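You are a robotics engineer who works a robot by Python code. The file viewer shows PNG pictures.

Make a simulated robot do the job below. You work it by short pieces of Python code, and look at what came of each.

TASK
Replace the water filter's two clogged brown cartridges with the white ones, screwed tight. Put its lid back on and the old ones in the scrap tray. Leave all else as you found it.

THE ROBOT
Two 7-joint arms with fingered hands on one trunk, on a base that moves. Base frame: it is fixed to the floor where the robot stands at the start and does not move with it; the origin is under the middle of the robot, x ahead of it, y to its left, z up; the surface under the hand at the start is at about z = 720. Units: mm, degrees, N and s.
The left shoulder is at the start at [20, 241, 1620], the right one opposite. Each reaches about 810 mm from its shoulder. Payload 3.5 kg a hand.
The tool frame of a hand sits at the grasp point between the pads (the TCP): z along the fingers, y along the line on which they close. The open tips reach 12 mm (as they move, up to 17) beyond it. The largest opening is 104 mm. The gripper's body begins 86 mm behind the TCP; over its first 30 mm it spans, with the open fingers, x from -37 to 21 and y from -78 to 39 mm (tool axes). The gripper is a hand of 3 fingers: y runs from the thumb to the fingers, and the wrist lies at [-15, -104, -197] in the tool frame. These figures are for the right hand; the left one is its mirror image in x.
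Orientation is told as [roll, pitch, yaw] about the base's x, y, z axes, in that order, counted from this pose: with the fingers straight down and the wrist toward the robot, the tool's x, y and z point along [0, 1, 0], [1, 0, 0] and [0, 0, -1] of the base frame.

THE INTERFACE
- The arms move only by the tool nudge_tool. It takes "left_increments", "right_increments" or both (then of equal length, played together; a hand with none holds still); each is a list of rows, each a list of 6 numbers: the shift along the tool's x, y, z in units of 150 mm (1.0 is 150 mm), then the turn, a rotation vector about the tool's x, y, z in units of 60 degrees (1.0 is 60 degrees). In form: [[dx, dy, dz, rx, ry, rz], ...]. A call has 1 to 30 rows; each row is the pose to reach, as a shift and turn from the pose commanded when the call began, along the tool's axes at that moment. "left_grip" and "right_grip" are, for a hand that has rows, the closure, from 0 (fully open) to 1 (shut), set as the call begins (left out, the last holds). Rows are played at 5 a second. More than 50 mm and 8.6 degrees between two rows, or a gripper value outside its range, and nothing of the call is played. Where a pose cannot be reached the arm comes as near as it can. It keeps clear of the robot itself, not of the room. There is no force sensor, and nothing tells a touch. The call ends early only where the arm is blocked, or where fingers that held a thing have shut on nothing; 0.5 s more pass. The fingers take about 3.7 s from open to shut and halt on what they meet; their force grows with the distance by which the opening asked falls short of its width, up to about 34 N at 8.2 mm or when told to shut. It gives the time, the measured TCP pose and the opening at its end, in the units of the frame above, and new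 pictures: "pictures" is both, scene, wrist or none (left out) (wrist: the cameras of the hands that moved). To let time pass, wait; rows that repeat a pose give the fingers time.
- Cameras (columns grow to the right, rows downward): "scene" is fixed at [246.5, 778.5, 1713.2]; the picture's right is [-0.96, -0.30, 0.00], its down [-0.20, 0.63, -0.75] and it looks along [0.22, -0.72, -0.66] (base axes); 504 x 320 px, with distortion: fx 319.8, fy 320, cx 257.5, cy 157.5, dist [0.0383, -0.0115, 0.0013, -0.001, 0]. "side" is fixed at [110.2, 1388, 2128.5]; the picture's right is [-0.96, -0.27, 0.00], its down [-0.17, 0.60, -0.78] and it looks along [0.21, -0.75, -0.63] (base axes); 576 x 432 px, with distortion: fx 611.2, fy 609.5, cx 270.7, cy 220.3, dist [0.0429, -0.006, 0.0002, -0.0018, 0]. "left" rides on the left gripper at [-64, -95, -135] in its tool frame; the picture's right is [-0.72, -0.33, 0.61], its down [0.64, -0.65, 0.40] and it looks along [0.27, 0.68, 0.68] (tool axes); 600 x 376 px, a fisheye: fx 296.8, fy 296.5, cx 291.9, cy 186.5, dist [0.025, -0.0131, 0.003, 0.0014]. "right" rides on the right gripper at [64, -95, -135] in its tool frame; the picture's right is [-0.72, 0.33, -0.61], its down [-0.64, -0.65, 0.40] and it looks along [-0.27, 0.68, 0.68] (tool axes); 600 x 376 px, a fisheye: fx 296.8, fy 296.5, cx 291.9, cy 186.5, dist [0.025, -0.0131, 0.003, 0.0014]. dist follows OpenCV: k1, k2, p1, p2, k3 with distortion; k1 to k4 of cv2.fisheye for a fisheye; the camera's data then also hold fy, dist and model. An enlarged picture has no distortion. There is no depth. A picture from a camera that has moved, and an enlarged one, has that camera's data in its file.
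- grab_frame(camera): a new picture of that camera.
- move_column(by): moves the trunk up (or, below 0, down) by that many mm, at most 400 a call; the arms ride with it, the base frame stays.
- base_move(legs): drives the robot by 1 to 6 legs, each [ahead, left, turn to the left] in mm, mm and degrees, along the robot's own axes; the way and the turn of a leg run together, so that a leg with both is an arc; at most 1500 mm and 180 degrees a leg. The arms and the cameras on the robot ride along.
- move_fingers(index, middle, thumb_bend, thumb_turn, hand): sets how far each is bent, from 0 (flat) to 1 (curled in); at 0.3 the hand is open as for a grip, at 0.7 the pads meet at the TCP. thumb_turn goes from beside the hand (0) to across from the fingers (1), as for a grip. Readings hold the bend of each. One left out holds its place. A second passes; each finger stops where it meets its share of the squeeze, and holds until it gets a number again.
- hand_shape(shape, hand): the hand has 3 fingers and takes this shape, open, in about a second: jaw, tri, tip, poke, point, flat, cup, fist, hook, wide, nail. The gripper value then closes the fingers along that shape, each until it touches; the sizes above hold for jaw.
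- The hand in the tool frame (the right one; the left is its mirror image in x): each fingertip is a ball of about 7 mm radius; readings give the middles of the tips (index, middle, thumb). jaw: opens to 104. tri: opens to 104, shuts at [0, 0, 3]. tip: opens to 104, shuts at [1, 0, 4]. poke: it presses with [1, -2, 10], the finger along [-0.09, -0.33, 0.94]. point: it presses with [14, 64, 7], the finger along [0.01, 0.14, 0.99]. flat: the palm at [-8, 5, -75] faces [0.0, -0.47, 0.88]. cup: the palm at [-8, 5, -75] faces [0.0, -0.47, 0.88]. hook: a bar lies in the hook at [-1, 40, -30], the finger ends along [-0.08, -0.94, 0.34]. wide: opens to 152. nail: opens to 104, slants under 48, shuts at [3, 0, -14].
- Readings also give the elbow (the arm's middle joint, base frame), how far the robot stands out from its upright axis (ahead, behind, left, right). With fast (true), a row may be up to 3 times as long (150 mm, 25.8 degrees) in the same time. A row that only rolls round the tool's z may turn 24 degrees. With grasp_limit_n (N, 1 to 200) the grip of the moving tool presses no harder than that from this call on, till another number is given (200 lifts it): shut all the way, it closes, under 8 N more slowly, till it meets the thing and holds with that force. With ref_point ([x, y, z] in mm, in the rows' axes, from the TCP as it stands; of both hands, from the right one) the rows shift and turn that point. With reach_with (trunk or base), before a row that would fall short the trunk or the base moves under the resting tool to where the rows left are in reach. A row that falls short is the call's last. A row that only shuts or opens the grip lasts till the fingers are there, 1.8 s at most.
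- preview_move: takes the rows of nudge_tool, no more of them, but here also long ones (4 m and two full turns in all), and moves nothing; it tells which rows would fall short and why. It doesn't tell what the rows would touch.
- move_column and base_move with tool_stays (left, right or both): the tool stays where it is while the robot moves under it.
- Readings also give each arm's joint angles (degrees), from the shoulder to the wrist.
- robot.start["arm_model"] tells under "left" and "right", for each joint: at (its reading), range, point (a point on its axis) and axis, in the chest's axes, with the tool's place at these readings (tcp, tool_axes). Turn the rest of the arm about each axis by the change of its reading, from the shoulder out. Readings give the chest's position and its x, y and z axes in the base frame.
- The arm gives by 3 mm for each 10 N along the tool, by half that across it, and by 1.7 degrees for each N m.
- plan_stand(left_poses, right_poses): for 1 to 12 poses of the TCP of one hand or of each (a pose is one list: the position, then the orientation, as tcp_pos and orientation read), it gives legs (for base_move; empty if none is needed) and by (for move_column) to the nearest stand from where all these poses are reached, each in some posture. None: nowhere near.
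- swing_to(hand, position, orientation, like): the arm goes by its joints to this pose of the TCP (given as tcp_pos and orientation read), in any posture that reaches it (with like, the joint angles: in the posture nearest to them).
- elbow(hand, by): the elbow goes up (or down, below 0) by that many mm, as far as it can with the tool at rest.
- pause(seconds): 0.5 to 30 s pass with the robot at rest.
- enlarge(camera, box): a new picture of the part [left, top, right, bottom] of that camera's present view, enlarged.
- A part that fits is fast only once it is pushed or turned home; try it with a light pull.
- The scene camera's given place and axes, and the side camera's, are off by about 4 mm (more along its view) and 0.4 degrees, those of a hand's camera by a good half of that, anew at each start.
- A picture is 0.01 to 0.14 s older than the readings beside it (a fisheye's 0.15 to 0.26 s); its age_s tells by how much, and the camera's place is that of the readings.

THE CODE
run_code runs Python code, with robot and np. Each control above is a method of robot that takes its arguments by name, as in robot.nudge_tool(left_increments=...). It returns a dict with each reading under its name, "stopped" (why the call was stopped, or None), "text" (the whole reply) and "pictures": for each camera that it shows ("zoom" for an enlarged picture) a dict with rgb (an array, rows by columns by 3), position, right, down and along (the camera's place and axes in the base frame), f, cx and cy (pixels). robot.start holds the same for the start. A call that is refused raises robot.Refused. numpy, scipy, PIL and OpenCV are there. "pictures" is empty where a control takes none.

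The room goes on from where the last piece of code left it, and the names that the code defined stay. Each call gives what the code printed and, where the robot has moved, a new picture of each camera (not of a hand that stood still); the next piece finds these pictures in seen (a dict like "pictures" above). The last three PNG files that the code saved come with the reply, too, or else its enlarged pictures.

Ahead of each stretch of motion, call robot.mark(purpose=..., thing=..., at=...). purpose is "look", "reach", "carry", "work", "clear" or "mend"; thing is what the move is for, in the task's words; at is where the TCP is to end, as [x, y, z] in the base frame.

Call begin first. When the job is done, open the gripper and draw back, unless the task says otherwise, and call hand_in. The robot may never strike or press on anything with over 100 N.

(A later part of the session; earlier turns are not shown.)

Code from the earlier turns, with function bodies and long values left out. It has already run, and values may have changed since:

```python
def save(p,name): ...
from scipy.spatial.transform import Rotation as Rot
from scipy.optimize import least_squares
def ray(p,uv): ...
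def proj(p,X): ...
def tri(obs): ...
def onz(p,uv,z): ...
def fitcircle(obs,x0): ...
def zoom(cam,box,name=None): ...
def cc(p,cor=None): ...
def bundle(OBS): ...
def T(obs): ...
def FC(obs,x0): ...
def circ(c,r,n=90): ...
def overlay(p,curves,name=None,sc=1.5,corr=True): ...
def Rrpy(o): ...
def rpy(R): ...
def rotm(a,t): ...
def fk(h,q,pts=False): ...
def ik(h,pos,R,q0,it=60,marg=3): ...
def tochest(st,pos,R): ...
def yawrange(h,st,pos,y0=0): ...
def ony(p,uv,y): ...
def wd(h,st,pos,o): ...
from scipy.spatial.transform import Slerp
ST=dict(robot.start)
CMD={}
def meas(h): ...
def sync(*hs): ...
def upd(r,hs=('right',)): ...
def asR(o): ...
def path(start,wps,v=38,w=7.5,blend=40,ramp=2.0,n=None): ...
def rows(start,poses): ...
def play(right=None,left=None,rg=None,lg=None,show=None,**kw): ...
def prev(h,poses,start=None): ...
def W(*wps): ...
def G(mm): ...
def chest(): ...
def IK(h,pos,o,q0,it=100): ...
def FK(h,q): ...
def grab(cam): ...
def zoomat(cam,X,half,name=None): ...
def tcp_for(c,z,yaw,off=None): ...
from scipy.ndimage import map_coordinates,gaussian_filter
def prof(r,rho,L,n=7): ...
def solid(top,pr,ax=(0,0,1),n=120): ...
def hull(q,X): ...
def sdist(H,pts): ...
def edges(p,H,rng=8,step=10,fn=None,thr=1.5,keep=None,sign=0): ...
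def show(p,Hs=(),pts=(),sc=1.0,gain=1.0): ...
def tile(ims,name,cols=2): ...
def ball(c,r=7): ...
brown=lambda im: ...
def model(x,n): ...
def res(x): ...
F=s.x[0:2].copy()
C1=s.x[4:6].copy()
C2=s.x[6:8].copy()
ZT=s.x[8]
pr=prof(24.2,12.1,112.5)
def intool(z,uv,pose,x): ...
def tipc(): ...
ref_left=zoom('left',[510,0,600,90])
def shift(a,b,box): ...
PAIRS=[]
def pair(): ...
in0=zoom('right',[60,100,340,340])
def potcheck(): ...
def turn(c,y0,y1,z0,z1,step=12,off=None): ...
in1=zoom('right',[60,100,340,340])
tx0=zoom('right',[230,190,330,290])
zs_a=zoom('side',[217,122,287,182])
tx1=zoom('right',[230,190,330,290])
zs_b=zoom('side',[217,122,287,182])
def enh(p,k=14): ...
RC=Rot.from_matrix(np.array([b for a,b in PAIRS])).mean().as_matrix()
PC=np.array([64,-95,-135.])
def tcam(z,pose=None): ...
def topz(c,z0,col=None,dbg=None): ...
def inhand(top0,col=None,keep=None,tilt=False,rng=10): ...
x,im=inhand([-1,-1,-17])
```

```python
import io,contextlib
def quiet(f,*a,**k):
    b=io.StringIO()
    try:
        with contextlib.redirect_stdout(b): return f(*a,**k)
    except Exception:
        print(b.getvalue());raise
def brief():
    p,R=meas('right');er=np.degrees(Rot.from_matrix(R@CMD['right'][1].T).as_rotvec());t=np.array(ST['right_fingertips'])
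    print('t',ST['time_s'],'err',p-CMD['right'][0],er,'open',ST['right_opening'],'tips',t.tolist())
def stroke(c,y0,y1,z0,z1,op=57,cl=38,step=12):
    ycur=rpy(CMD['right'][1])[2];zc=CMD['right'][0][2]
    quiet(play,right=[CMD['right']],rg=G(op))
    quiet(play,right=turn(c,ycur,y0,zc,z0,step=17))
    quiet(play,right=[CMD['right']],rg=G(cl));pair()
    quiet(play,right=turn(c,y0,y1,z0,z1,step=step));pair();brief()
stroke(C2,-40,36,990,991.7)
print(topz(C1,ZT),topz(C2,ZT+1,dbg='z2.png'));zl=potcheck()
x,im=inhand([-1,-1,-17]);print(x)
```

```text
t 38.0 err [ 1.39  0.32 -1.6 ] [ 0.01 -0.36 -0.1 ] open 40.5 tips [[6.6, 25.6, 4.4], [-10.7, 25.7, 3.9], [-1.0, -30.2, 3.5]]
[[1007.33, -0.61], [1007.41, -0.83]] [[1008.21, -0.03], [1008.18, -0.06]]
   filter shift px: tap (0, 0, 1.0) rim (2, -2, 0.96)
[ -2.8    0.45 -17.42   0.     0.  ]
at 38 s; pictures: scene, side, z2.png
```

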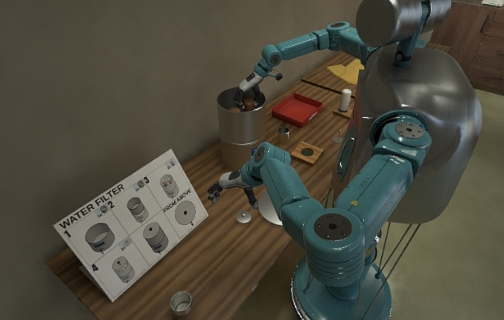

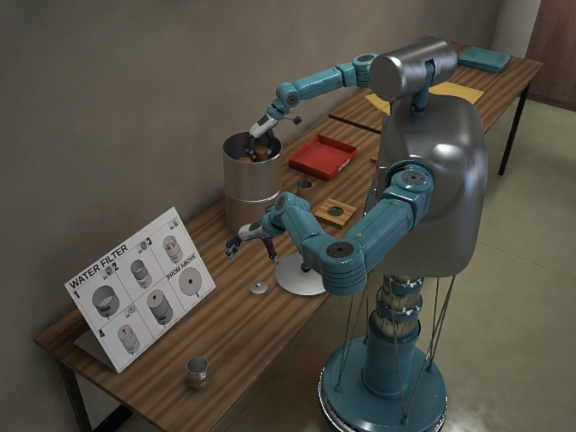

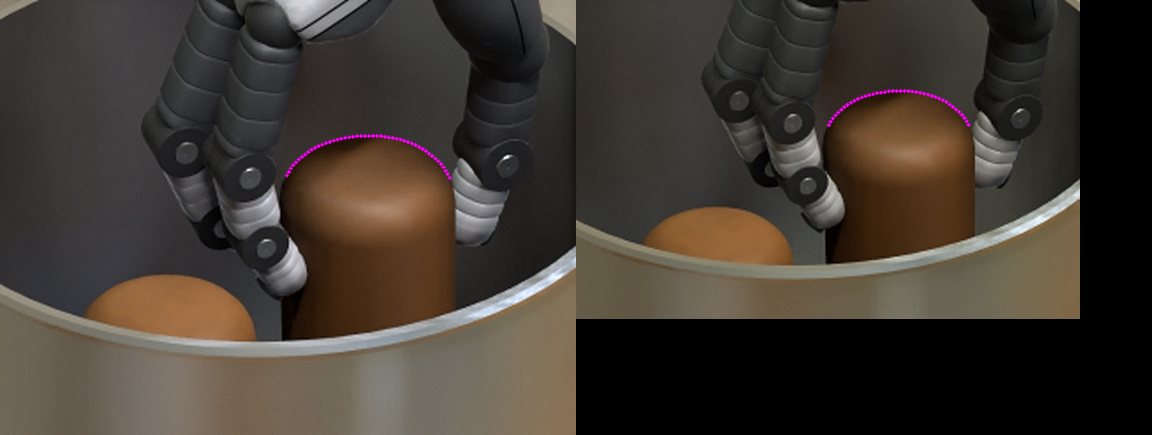

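```python
def tz(c,z0,col=None):
    t=np.array(topz(c,z0,col,dbg='z2.png'));print('   top',t.tolist());return t[:,0].mean(),t[:,1].mean()
zt=1008.2
for i in range(3):
    zg=zt-17.8
    stroke(C2,-40,36,zg,zg+2.0)
    z,lat=tz(C2,zt+.6);zl=potcheck();d=z-zt;zt=z;print('   rise',d)
    if abs(d-.63)>.25 or abs(lat)>.5: break
x,im=inhand([-1,-1,-17]);print(x);tile([im],'z1.png',1)
```

```text
t 44.3 err [ 0.89  0.42 -2.6 ] [ 0.18 -0.24  0.2 ] open 40.4 tips [[5.4, 26.7, 4.0], [-10.9, 26.7, 3.9], [-0.1, -29.8, 3.3]]
   top [[1008.8, -0.09], [1008.79, -0.08]]
   filter shift px: tap (1, 0, 0.99) rim (2, -3, 0.97)
   rise 0.5949999999999136
t 50.6 err [ 1.29  0.12 -0.29] [ 0.12 -0.16  0.2 ] open 40.0 tips [[7.0, 26.6, 4.2], [-11.2, 27.4, 4.1], [0.6, -29.8, 3.5]]
   top [[1009.46, -0.04], [1009.42, -0.1]]
   filter shift px: tap (0, 0, 0.99) rim (1, -1, 0.97)
   rise 0.6450000000000955
t 56.8 err [-0.91  1.32 -2.64] [ 0.28 -0.04  0.  ] open 40.1 tips [[6.1, 27.5, 4.2], [-10.6, 27.1, 3.6], [0.9, -28.9, 2.9]]
   top [[1010.15, 0.0], [1010.08, -0.08]]
   filter shift px: tap (0, 0, 0.99) rim (2, -2, 0.97)
   rise 0.6749999999999545
[ -2.91   1.   -17.85  -0.    -0.  ]
at 57 s; pictures: scene, side, z2.png, z1.png
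```

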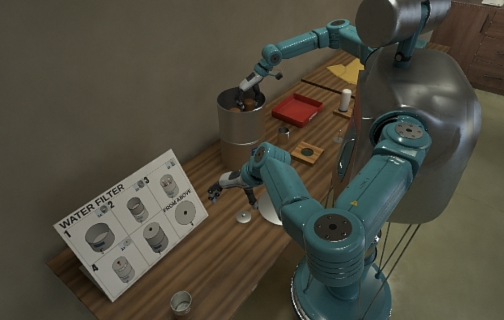

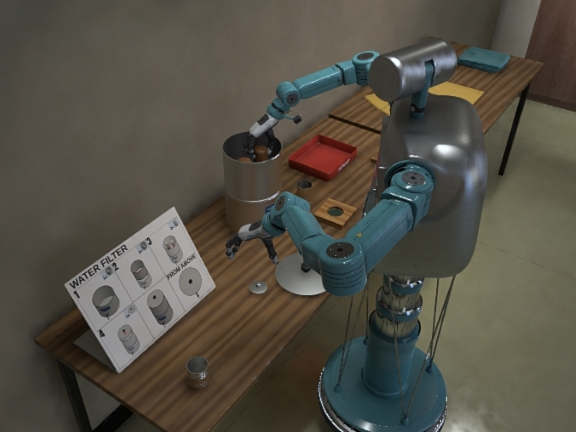

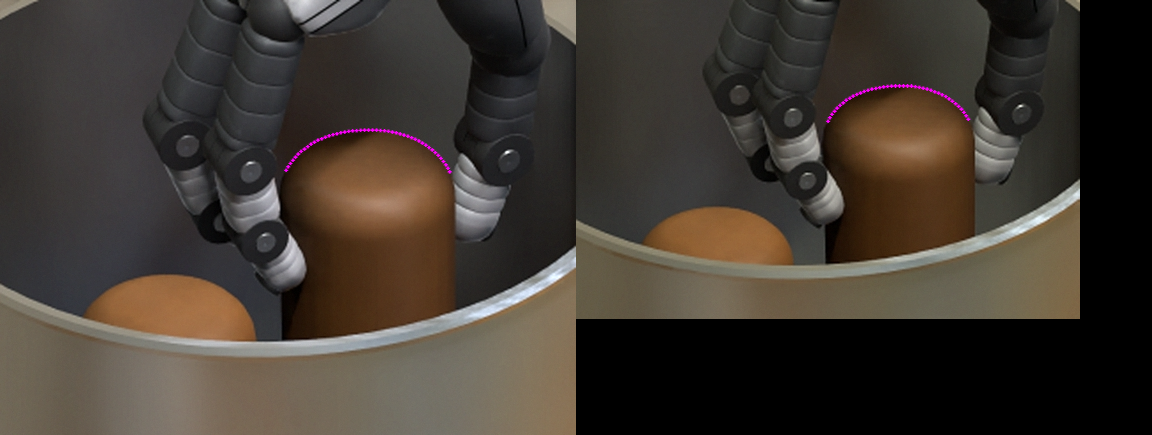

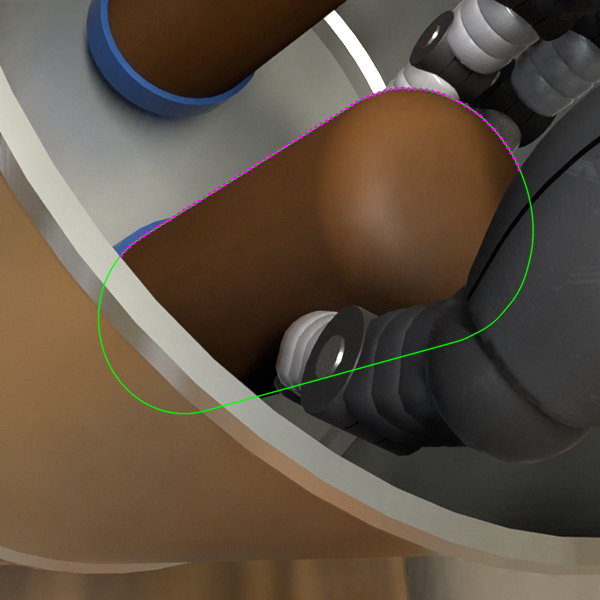

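```python
for i in range(3):
    zg=zt-18.5
    stroke(C2,-40,36,zg,zg+2.2)
    z,lat=tz(C2,zt+.8);zl=potcheck();d=z-zt;zt=z;print('   rise',d)
    if abs(d-.63)>.2 or abs(lat)>.3: break
x,im=inhand([-1,-1,-17]);print(x);tile([im],'z1.png',1)
```

```text
t 63.2 err [-0.41  0.22 -0.72] [-0.02 -0.14  0.1 ] open 39.8 tips [[4.8, 26.9, 3.7], [-11.2, 26.4, 4.4], [0.5, -30.2, 3.1]]
   top [[1010.72, -0.04], [1010.75, -0.06]]
   filter shift px: tap (0, 0, 0.99) rim (2, -2, 0.97)
   rise 0.6200000000000045
t 69.7 err [-0.51  0.72 -0.44] [ 0.14 -0.02  0.2 ] open 39.6 tips [[5.9, 27.2, 4.1], [-11.4, 25.5, 4.0], [-0.4, -29.0, 3.1]]
   top [[1011.39, -0.05], [1011.36, -0.04]]
   filter shift px: tap (0, 0, 1.0) rim (2, -2, 0.97)
   rise 0.6399999999999864
t 76.1 err [-0.01  1.72 -1.58] [-0.08 -0.06 -0.3 ] open 40.0 tips [[5.5, 26.8, 3.9], [-11.0, 27.4, 4.4], [0.0, -30.0, 2.6]]
   top [[1012.03, -0.09], [1012.03, -0.13]]
   filter shift px: tap (0, 0, 0.99) rim (2, -2, 0.97)
   rise 0.6549999999999727
[ -3.03   0.66 -18.81   0.01   0.  ]
at 76 s; pictures: scene, side, z2.png, z1.png
```

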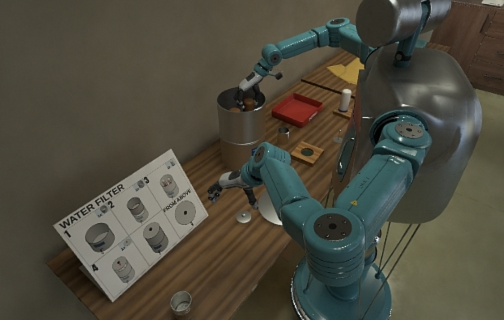

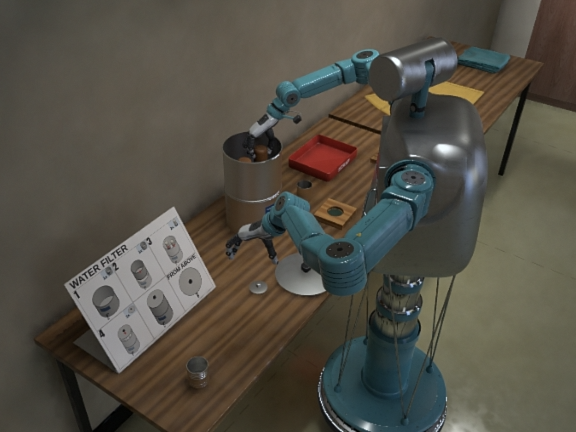

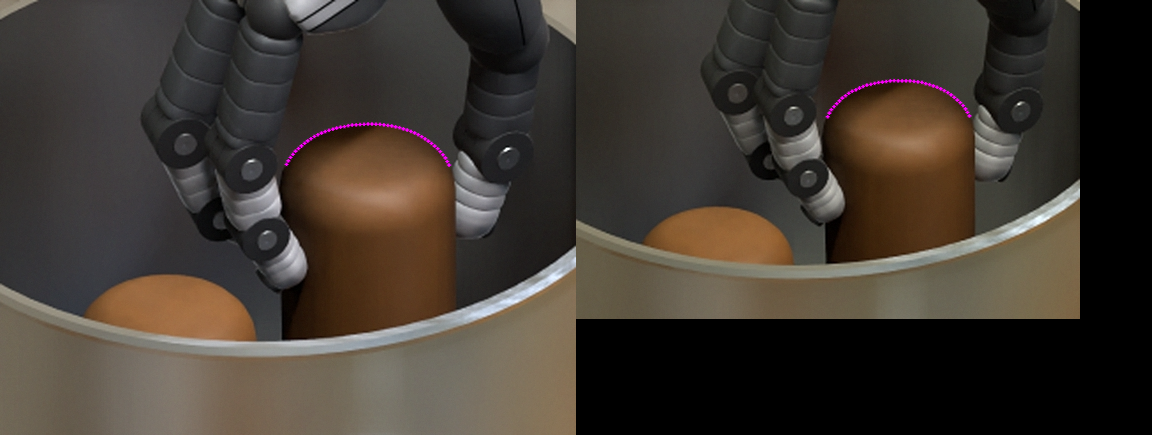

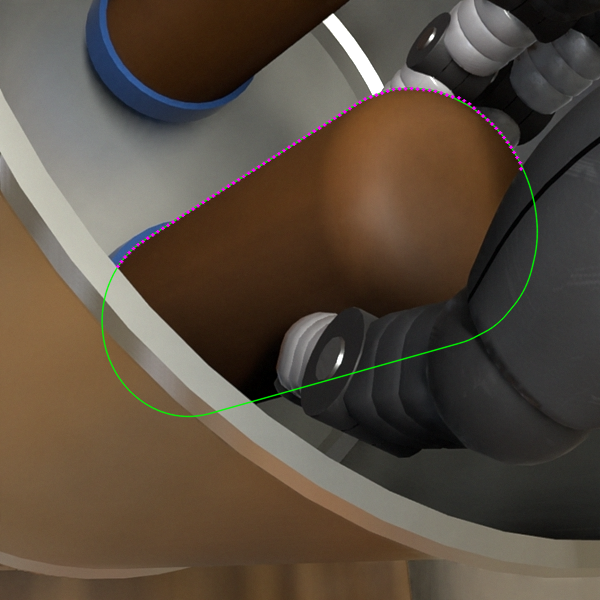

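```python
for i in range(3):
    zg=zt-19.5
    stroke(C2,-40,36,zg,zg+2.5)
    z,lat=tz(C2,zt+.8);zl=potcheck();d=z-zt;zt=z;print('   rise',d)
    if abs(d-.63)>.15 or abs(lat)>.3: break
x,im=inhand([-1,-1,-17],tilt=True);print(x);tile([im],'z1.png',1)
```

```text
t 83.0 err [ 0.29  0.72 -1.43] [0.08 0.06 0.  ] open 39.4 tips [[6.1, 26.6, 4.1], [-11.6, 26.8, 3.9], [0.9, -28.6, 2.7]]
   top [[1012.67, -0.13], [1012.63, -0.18]]
   filter shift px: tap (0, 0, 1.0) rim (2, -2, 0.97)
   rise 0.6200000000000045
t 89.4 err [ 0.39  1.22 -2.05] [ 0.06 -0.08  0.1 ] open 40.3 tips [[6.4, 26.8, 3.6], [-11.1, 26.2, 3.7], [0.4, -30.3, 3.5]]
   top [[1013.4, -0.11], [1013.37, -0.18]]
   filter shift px: tap (1, 0, 0.99) rim (3, -3, 0.96)
   rise 0.7350000000000136
t 95.6 err [-0.61  0.62 -2.09] [-0.06  0.08  0.2 ] open 40.0 tips [[5.7, 27.9, 3.4], [-11.2, 26.2, 3.9], [-0.1, -30.1, 3.3]]
   top [[1014.06, -0.12], [1013.98, -0.16]]
   filter shift px: tap (1, 0, 1.0) rim (3, -3, 0.97)
   rise 0.6349999999999909
[ -3.47   1.94 -18.08   0.     0.01]
at 96 s; pictures: scene, side, z2.png, z1.png
```

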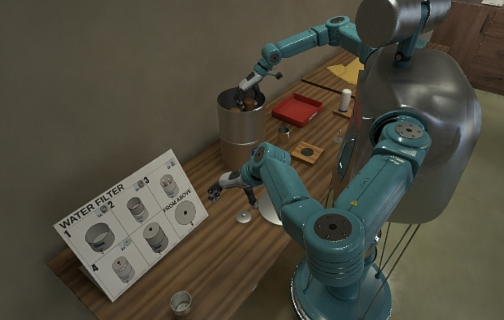

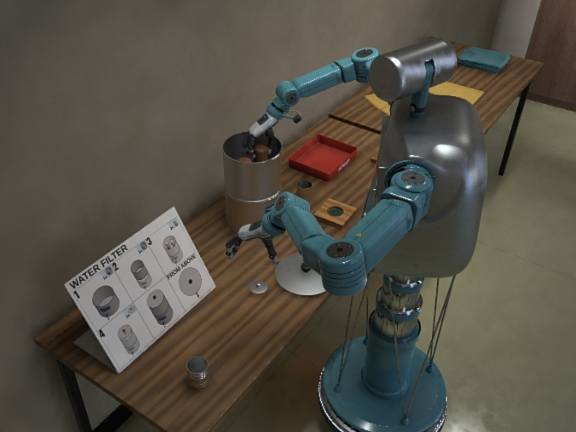

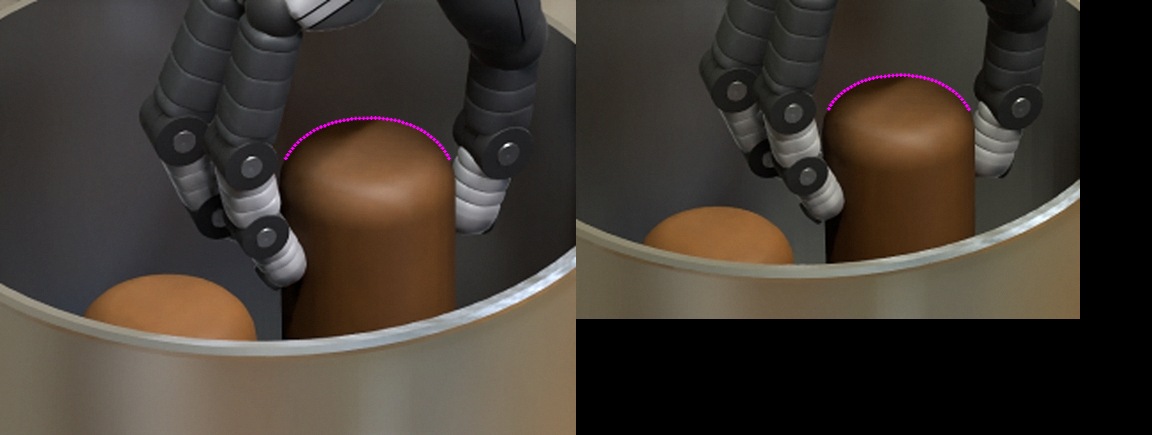

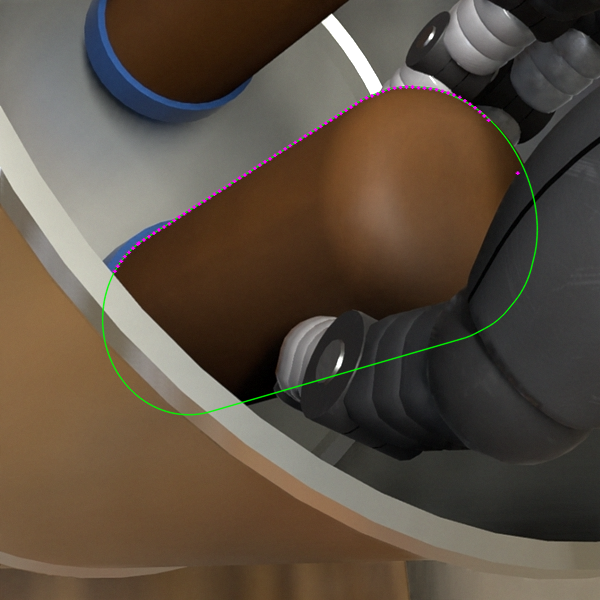

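```python
zc=CMD['right'][0][2]
ps=turn(C2,36,110,zc,zc+1.0,step=11)
prev('right',ps+turn(C2,110,130,zc,zc))
play(right=ps);brief()
z,lat=tz(C2,zt+.8);zl=potcheck();d=z-zt;zt=z;print('   rise',d)
```

```text
every row is in reach
right fingertips at the last pose, as now bent (base frame): [[601.0, -316.0, 992.0], [614.0, -305.0, 992.0], [643.0, -356.0, 993.0]]
t 97.6 stopped: None chest [105.7, -57.1, 1280.8]
  right [624.0, -332.7, 995.1] [0.0, -0.1, 109.9] open 40.4 q [83.9, 42.7, -88.1, 50.3, 124.1, -87.3, -101.2] elb [398.2, -457.6, 1235.1]
   err right [ 0.26  0.55 -2.28] [ 0.09  0.03 -0.1 ]
t 97.6 err [ 0.26  0.55 -2.28] [ 0.09  0.03 -0.1 ] open 40.4 tips [[4.3, 28.0, 3.8], [-11.6, 28.2, 3.6], [-0.1, -30.1, 3.3]]
   top [[1014.8, 0.11], [1015.43, -0.36]]
   filter shift px: tap (2, 0, 0.99) rim (4, -4, 0.98)
   rise 1.0950000000000273
at 98 s; pictures: scene, right, side, z2.png
```

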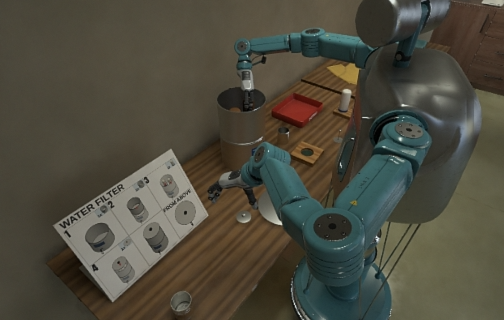

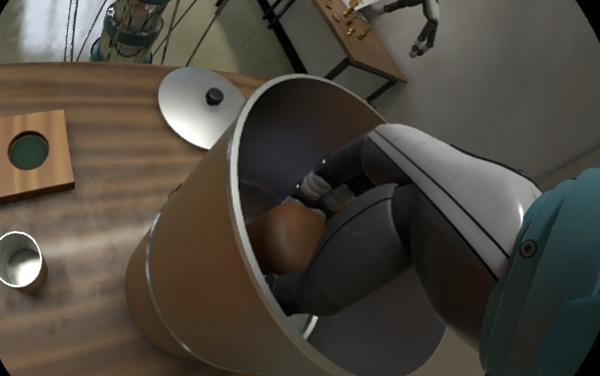

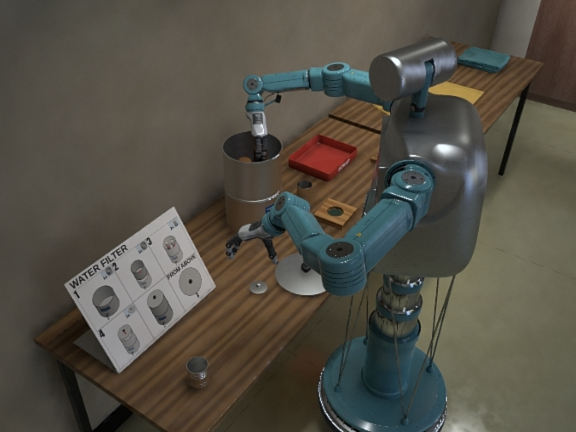

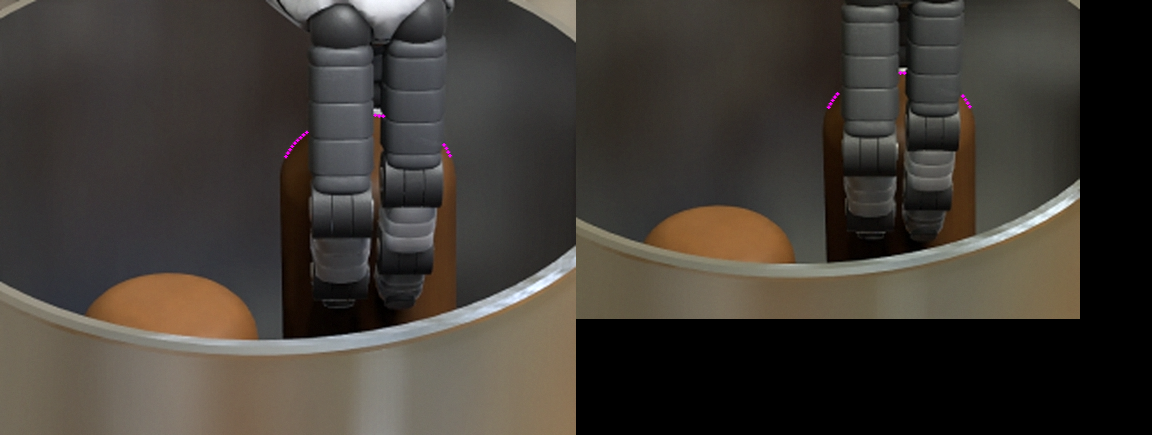

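```python
print(topz(C1,ZT))
zt=1014.6;zg=zt-20
stroke(C2,-40,36,zg,zg+2.5,op=55)
print(topz(C1,ZT))
z,lat=tz(C2,zt+.8);zl=potcheck();d=z-zt;zt=z;print('   rise',d)
```

```text
[[1007.76, -1.12], [1007.85, -1.39]]
t 104.6 err [-0.71  0.02 -3.1 ] [ 0.06 -0.08  0.1 ] open 40.6 tips [[6.2, 26.9, 4.0], [-10.9, 27.1, 4.3], [1.1, -28.6, 2.9]]
[[1007.79, -1.18], [1007.84, -1.4]]
   top [[1015.71, -0.3], [1015.6, -0.36]]
   filter shift px: tap (1, 0, 0.99) rim (3, -3, 0.98)
   rise 1.05499999999995
at 105 s; pictures: scene, right, side, z2.png
```

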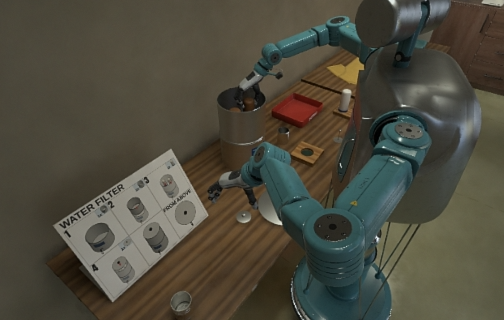

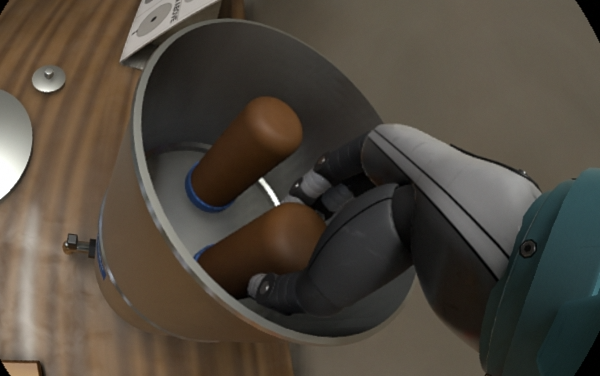

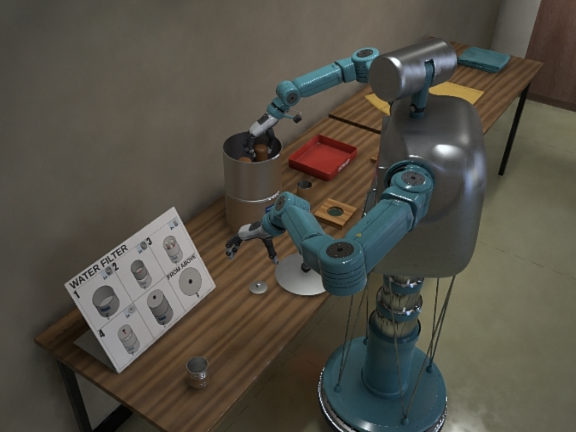

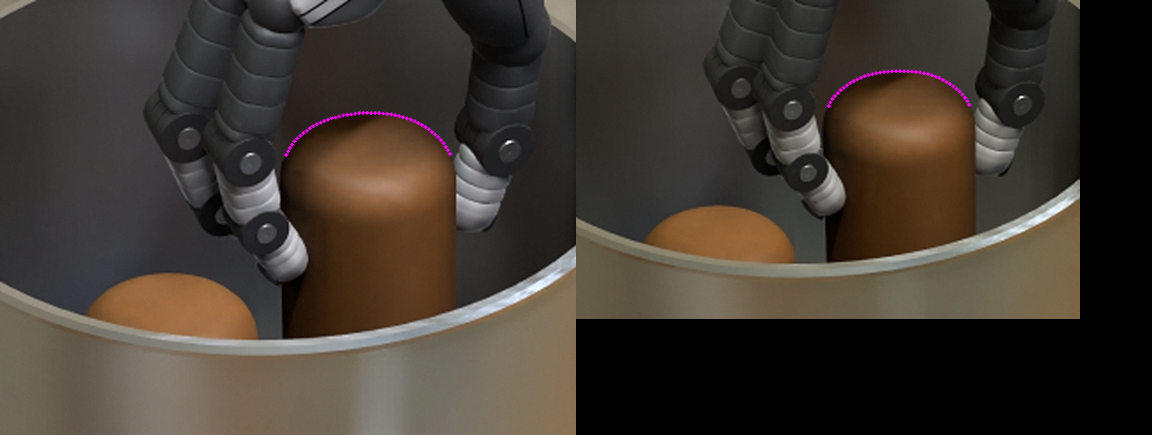

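```python
def rel(c,z0,cref,col=None,colref=None):
    a=np.array(topz(cref,ZT+.4,colref));b=np.array(topz(c,z0,col,dbg='z2.png'));print('   ref',a.tolist(),'top',b.tolist(),'out',b[:,0]-a[:,0]);return b[:,0].mean(),(b[:,0]-a[:,0]).mean()
out=7.85
zc=CMD['right'][0][2]
quiet(play,right=turn(C2,36,105,zc,zc+.8,step=11));brief()
zt,o=rel(C2,zt+1,C1);potcheck();d=o-out;out=o;print('   rise',d)
if abs(d-.58)<.6:
    zg=zt-20
    stroke(C2,-40,105,zg,zg+3.3,op=55)
    zt,o=rel(C2,zt+1.8,C1);potcheck();d=o-out;out=o;print('   rise',d)
```

```text
t 106.6 err [-0.42  0.51 -2.7 ] [0.24 0.27 0.  ] open 40.6 tips [[6.2, 26.9, 4.0], [-10.9, 27.1, 4.3], [-0.1, -29.1, 3.1]]
   ref [[1007.75, -1.14], [1007.79, -1.43]] top [[1016.77, -0.28], [1016.57, -0.44]] out [9.02 8.78]
   filter shift px: tap (2, -1, 0.99) rim (5, -6, 0.98)
   rise 1.0500000000000345
t 114.9 err [-0.02  1.41 -2.07] [ 0.21  0.37 -0.1 ] open 40.0 tips [[6.9, 27.3, 4.2], [-11.6, 27.5, 3.6], [-0.6, -29.8, 2.5]]
   ref [[1007.73, -1.16], [1007.78, -1.43]] top [[1018.3, -1.14], [1018.72, -0.85]] out [10.57 10.94]
   filter shift px: tap (1, -1, 0.99) rim (3, -4, 0.98)
   rise 1.8549999999999613
at 115 s; pictures: scene, right, side, z2.png
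```

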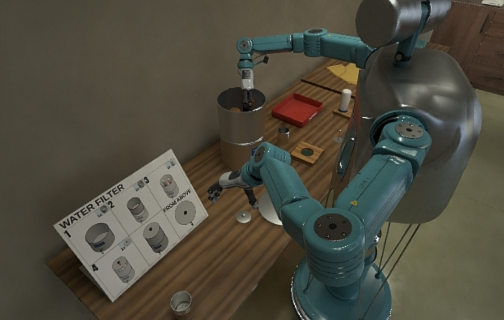

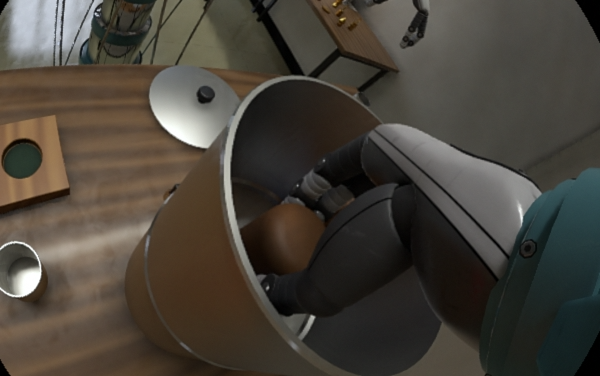

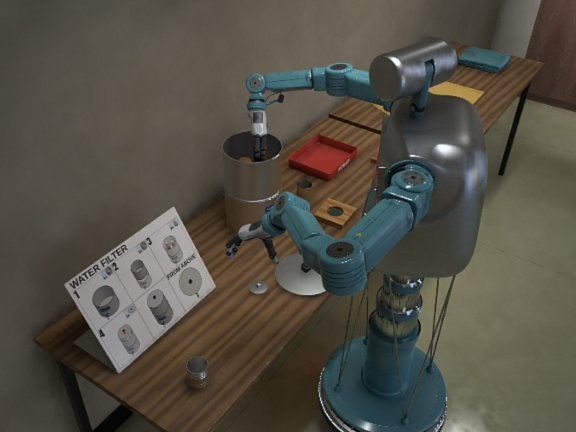

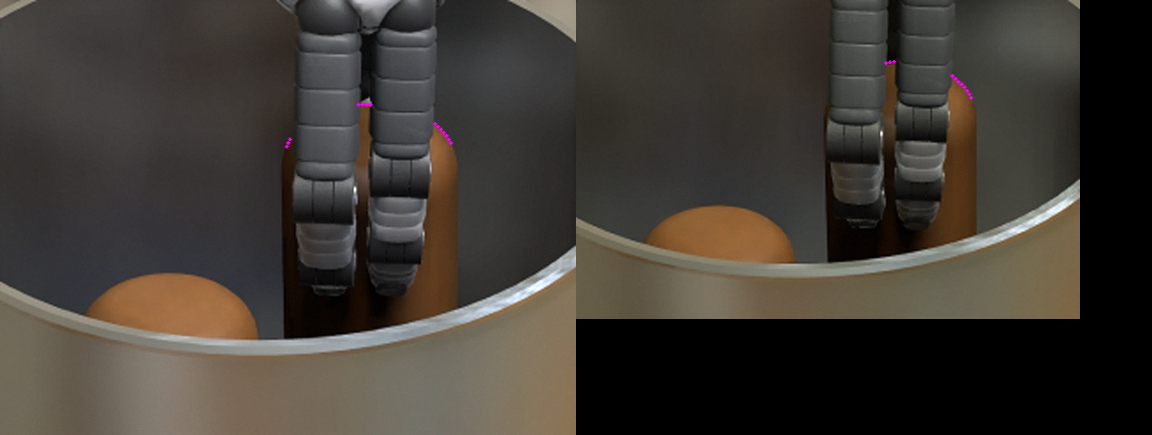

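```python
robot.mark(purpose='carry',thing="right clogged brown cartridge",at=[470,-720,770])
p,R=CMD['right']
play(right=[(p+[0,0,2.5],R),(p+[0,0,5],R)]);brief()
zt,o=rel(C2,zt+4.5,C1);potcheck();print('rise',o-out);out=o
```

```text
t 115.9 stopped: None chest [106.4, -56.6, 1281.3]
  right [622.3, -332.1, 1005.4] [0.3, 0.0, 104.7] open 39.1 q [82.7, 45.6, -83.8, 55.1, 121.8, -85.4, -94.2] elb [389.5, -471.0, 1236.3]
   err right [-1.42  1.01  0.43] [-0.08  0.29 -0.3 ]
t 115.9 err [-1.42  1.01  0.43] [-0.08  0.29 -0.3 ] open 39.1 tips [[6.9, 27.3, 4.2], [-11.6, 27.5, 3.6], [-0.6, -29.8, 2.5]]
   ref [[1007.73, -1.15], [1007.75, -1.4]] top [[1024.47, -1.14], [1024.43, -1.42]] out [16.74 16.68]
   filter shift px: tap (0, 0, 0.99) rim (3, -3, 0.98)
rise 5.955000000000041
at 116 s; pictures: scene, right, side, z2.png
```

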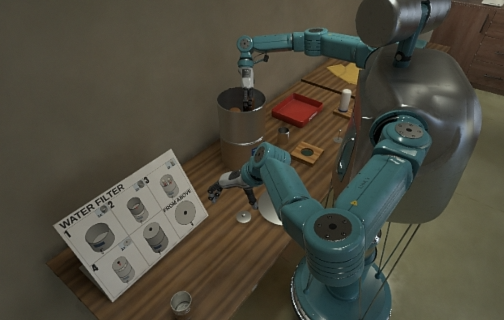

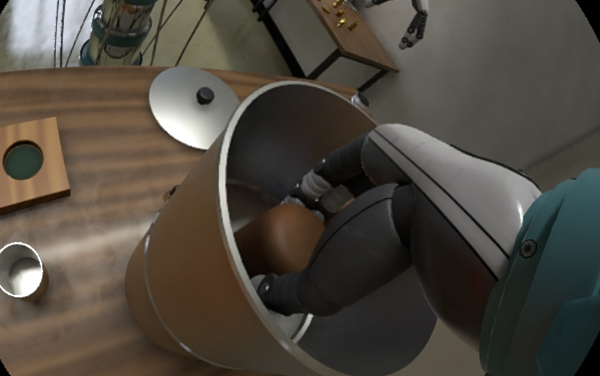

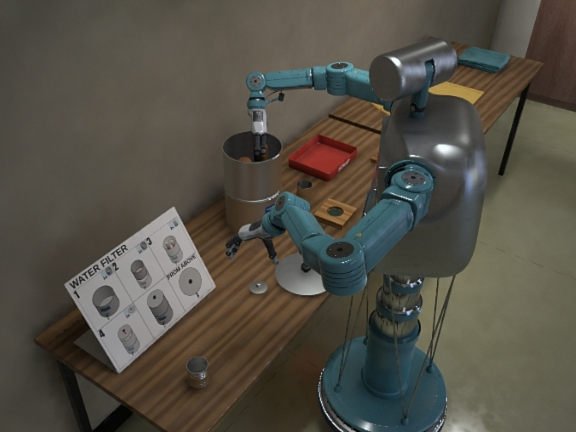

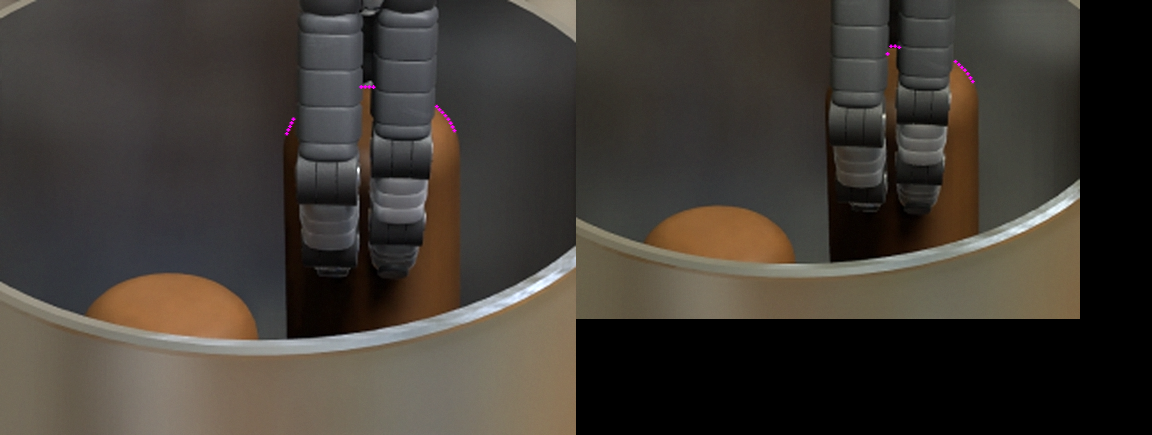

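```python
h0=zoom('right',[175,175,345,345])
wp=W(tcp_for(C2,1025,100),tcp_for(C2,1175,0))
prev('right',wp)
play(right=path(CMD['right'],wp,v=18,w=8,blend=12));brief();pair()
x,im=inhand([-2,0,-19],tilt=True);print(x)
a=zoomat('side',[*C2,1110],45);b=zoomat('right',[*F,900],70)
tile([show(h0,gain=1.5),im,show(a,gain=1.5),show(b,gain=1.5)],'z1.png')
```

```text
every row is in reach
right fingertips at the last pose, as now bent (base frame): [[652.0, -325.0, 1171.0], [652.0, -342.0, 1171.0], [595.0, -331.0, 1172.0]]
t 119.6 stopped: None chest [106.5, -56.7, 1280.9]
  right [625.0, -332.4, 1175.9] [0.3, -0.1, -0.2] open 41.1 q [110.3, 63.6, -92.3, 107.9, 72.0, -75.1, 51.5] elb [322.8, -537.2, 1321.2]
   err right [-0.55 -0.89  0.9 ] [ 0.3 -0.1 -0.2]
t 119.6 err [-0.55 -0.89  0.9 ] [ 0.3 -0.1 -0.2] open 41.1 tips [[5.4, 26.4, 2.9], [-11.6, 27.5, 3.6], [0.1, -28.6, 3.0]]
[ -2.28  -2.02 -21.12  -0.    -0.02]
at 120 s; pictures: scene, right, side, z1.png
```

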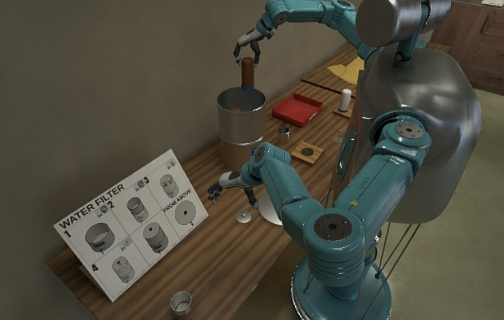

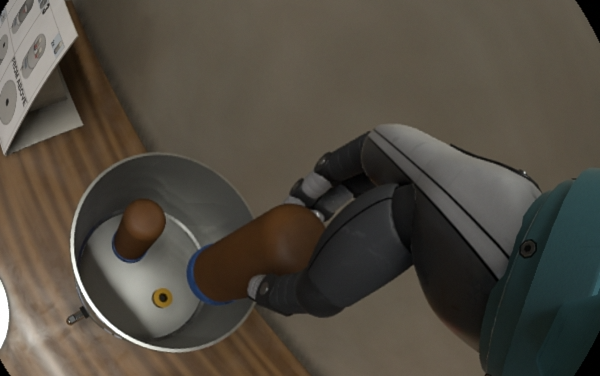

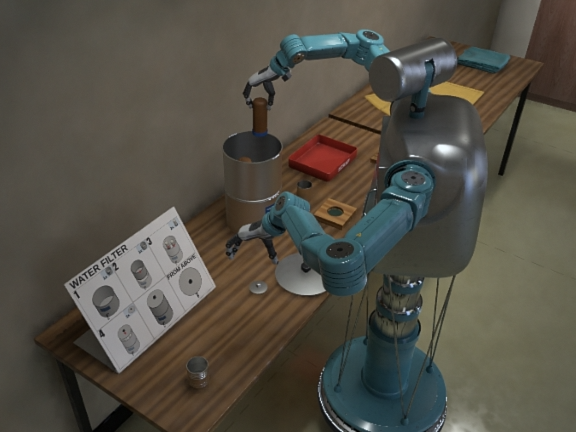

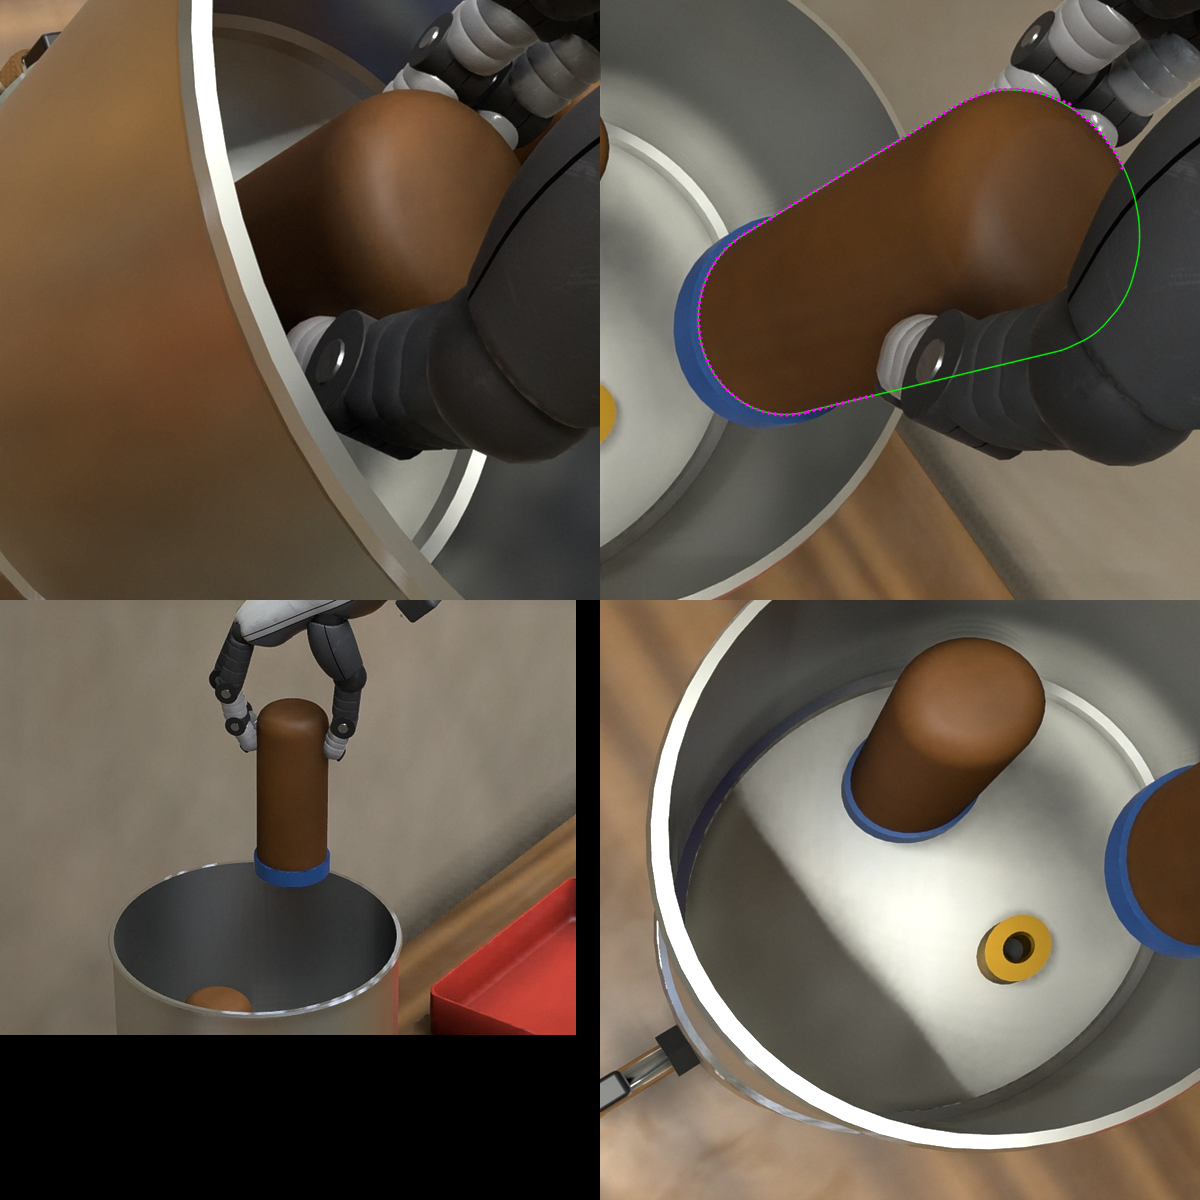

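```python
zl_s=zoom('left',[440,0,600,130]);print(proj(cc(zl_s),[*C2,1070]))
zr_sock=zoom('right',[142,278,182,318]);POSE_sock=CMD['right']
zs_st=zoomat('side',[*C2,1075],15)
tile([show(zl_s,gain=1.5),show(zr_sock,gain=1.2),show(zs_st,gain=1.8)],'z1.png')
print(onz(tcam(b,CMD['right']),(418,346),885),onz(tcam(b,CMD['right']),(418,346),895),onz(cc(b),(418,346),885))
```

```text
[[1052.97 -773.31]]
[ 624.59 -335.77  885.  ] [ 622.37 -334.15  895.  ] [ 625.13 -336.99  885.  ]
at 120 s; pictures: z1.png
```

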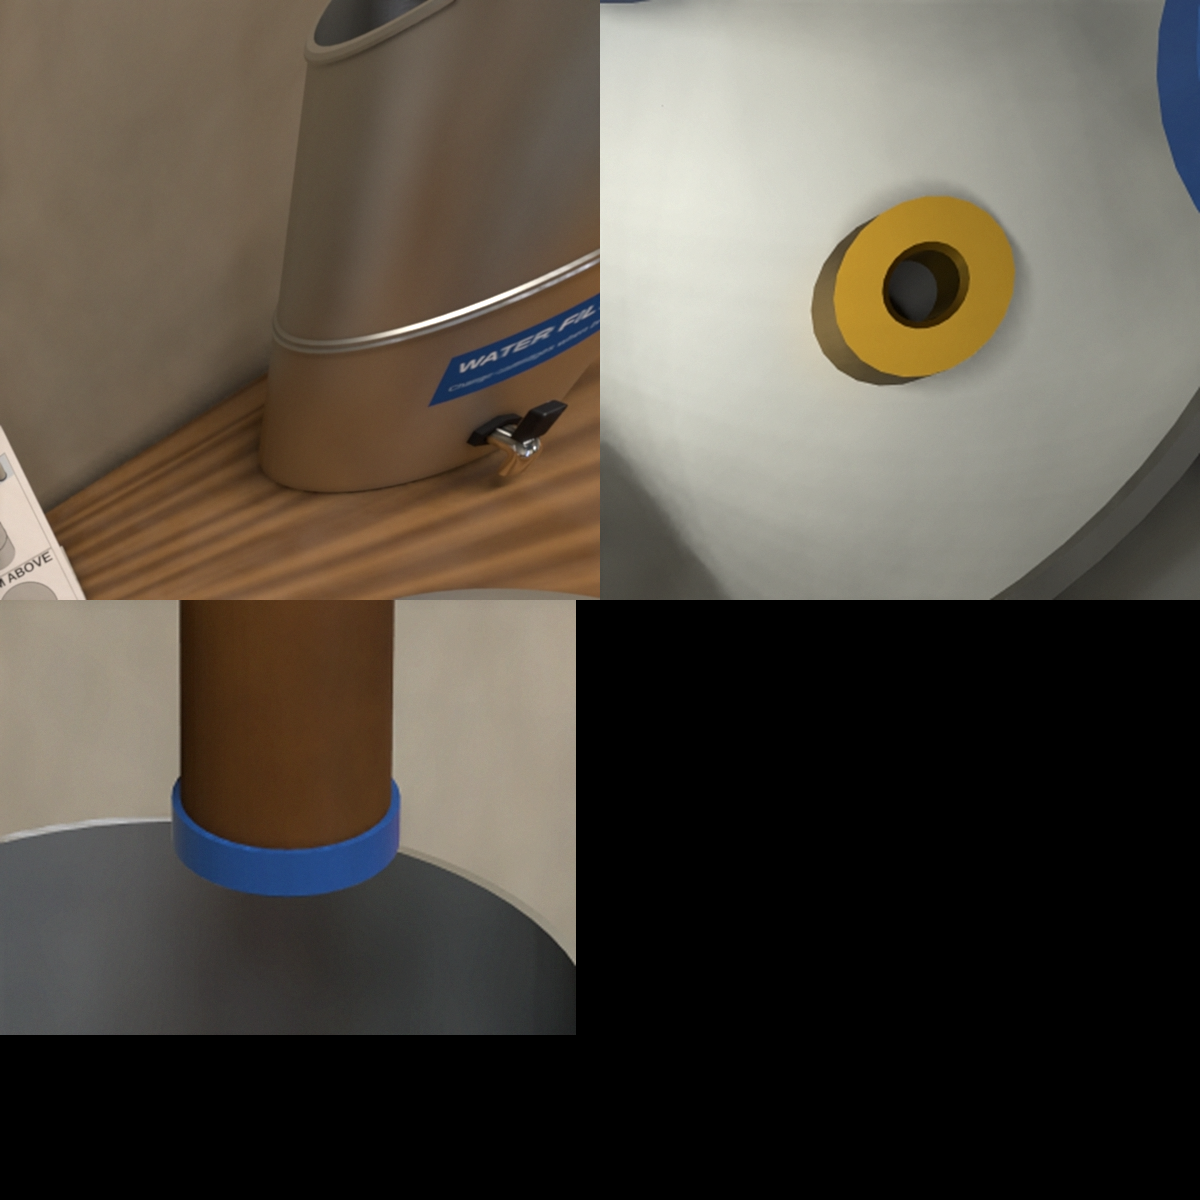

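```python
def Rlay(psi,al):
    psi,al=np.radians([psi,al]);z=np.array([np.cos(al)*np.cos(psi),np.cos(al)*np.sin(psi),-np.sin(al)]);x=np.array([np.sin(al)*np.cos(psi),np.sin(al)*np.sin(psi),np.cos(al)])
    return np.stack([x,np.cross(z,x),z],1)
def mixR(A,B,t): return Slerp([0,1],Rot.from_matrix([asR(A),asR(B)]))(t).as_matrix()
RL=Rlay(-35,23);print(rpy(RL))
Rs=CMD['right'][1]
wp=W(([590,-450,1178],mixR(Rs,RL,.15)),([470,-700,1020],mixR(Rs,RL,.65)),([427,-763,880],mixR(Rs,RL,.95)),([427,-763,820],RL))
prev('right',wp+W(([427,-763,788],RL)))
def simq(ps,q=None,every=3):
    q=np.array(ST['right_joint angles']) if q is None else q
    for i,(p,R) in enumerate(ps):
        q,ok=IK('right',p,R,q)
        if i%every==0 or i==len(ps)-1 or not ok: PP=FK('right',q)[2];print(i,ok,np.round(p),np.round(q),'elb',np.round(PP[3]),'wr',np.round(PP[5]),'tip',np.round(p+R@[0,0,115]))
    return q
ps=path(CMD['right'],wp,v=32,w=7);q=simq(ps)
prev('right',wp+W(([427,-763,788],RL),([400,-745,880],RL),([300,-790,950],[0,0,-90]),([235,-824,900],[0,0,-70]),([235,-824,838],[0,0,-70])))
```

```text
[  67.   -0. -125.]
every row is in reach
right fingertips at the last pose, as now bent (base frame): [[415.0, -787.0, 792.0], [410.0, -784.0, 776.0], [445.0, -740.0, 787.0]]
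0 True [ 623. -341. 1175.] [110.  66. -92. 109.  71. -75.  52.] elb [ 314. -544. 1320.] wr [ 515. -356. 1371.] tip [ 624. -341. 1060.]
3 True [ 599. -421. 1177.] [110.  82. -92. 117.  65. -71.  58.] elb [ 241. -582. 1298.] wr [ 465. -425. 1356.] tip [ 616. -414. 1063.]
6 True [ 566. -500. 1146.] [106.  99. -96. 125.  50. -61.  72.] elb [ 154. -597. 1272.] wr [ 406. -481. 1302.] tip [ 604. -491. 1038.]
9 True [ 531. -573. 1100.] [ 105.  113. -108.  127.   26.  -50.   97.] elb [  85. -590. 1254.] wr [ 355. -521. 1228.] tip [ 590. -568. 1002.]
12 True [ 496. -647. 1054.] [ 114.  122. -126.  121.    2.  -46.  121.] elb [  46. -573. 1217.] wr [ 318. -556. 1155.] tip [ 572. -651.  968.]
15 True [ 464. -708. 1000.] [ 131.  131. -142.  110.  -16.  -46.  139.] elb [  33. -545. 1152.] wr [ 301. -578. 1081.] tip [ 552. -728.  928.]
17 False [ 449. -730.  953.] [ 146.  144. -144.  102.  -19.  -42.  134.] elb [  37. -496. 1081.] wr [ 298. -587. 1038.] tip [ 541. -763.  891.]
18 False [ 442. -741.  929.] [ 147.  144. -144.   99.  -17.  -42.  138.] elb [  41. -495. 1079.] wr [ 296. -599. 1027.] tip [ 534. -780.  872.]
19 False [ 435. -751.  905.] [ 149.  144. -144.   94.  -14.  -41.  141.] elb [  47. -495. 1075.] wr [ 295. -612. 1017.] tip [ 526. -798.  853.]
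20 False [ 430. -759.  880.] [ 151.  144. -144.   89.  -11.  -40.  142.] elb [  56. -494. 1070.] wr [ 295. -625. 1006.] tip [ 519. -811.  830.]
21 False [ 427. -763.  851.] [ 155.  144. -144.   83.   -7.  -39.  140.] elb [  69. -493. 1064.] wr [ 296. -640.  994.] tip [ 515. -820.  804.]
22 False [ 427. -763.  830.] [ 158.  144. -144.   78.   -4.  -36.  137.] elb [  81. -492. 1059.] wr [ 298. -651.  983.] tip [ 514. -823.  785.]
23 False [ 427. -763.  820.] [ 160.  144. -144.   74.   -2.  -35.  135.] elb [  90. -491. 1056.] wr [ 300. -658.  976.] tip [ 514. -824.  775.]
every row is in reach
right fingertips at the last pose, as now bent (base frame): [[249.0, -847.0, 835.0], [233.0, -853.0, 834.0], [224.0, -796.0, 835.0]]
at 120 s; pictures: scene, side
```

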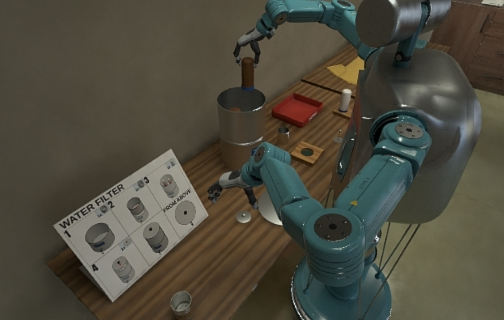

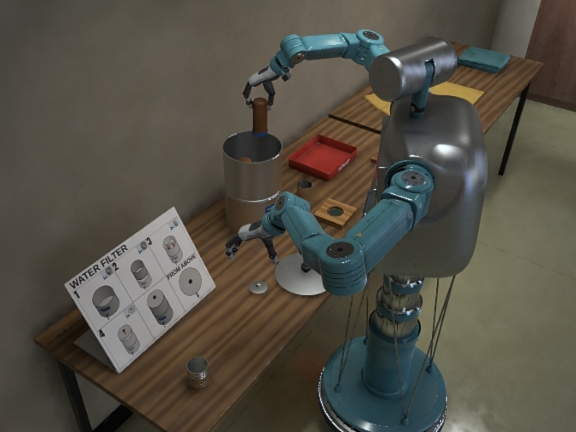

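```python
wp=W(([595,-450,1178],mixR(Rs,RL,.15)),([480,-700,1020],mixR(Rs,RL,.68)),([427,-763,855],RL))
ps=path(CMD['right'],wp,v=32,w=7)
r=prev('right',ps)
if 'every row' in r['text']:
    robot.mark(purpose='carry',thing="right clogged brown cartridge",at=[427,-763,788])
    play(right=ps);brief();pair()
    x,im=inhand([-2,-1,-20],tilt=True,rng=14);print(x)
    a=zoomat('side',[450,-763,820],40);b=zoomat('scene',[450,-763,820],35)
    tile([im,show(a,gain=1.5),show(b,gain=1.5)],'z1.png')
```

```text
every row is in reach
right fingertips at the last pose, as now bent (base frame): [[415.0, -787.0, 859.0], [410.0, -784.0, 843.0], [445.0, -740.0, 854.0]]
t 126.2 stopped: None chest [106.4, -56.7, 1280.8]
  right [428.2, -761.3, 853.6] [67.1, 0.1, -125.2] open 39.7 q [23.8, -0.4, 83.5, 76.7, -20.3, -7.5, 76.2] elb [251.8, -310.8, 994.4]
   err right [ 1.2  1.7 -1.4] [ 0.02 -0.14 -0.2 ]
t 126.2 err [ 1.2  1.7 -1.4] [ 0.02 -0.14 -0.2 ] open 39.7 tips [[5.3, 27.5, 4.4], [-11.6, 27.5, 3.6], [-1.1, -29.1, 2.8]]
[ 10.11 -22.11 -38.5    0.09  -0.13]
at 126 s; pictures: scene, right, side, z1.png
```

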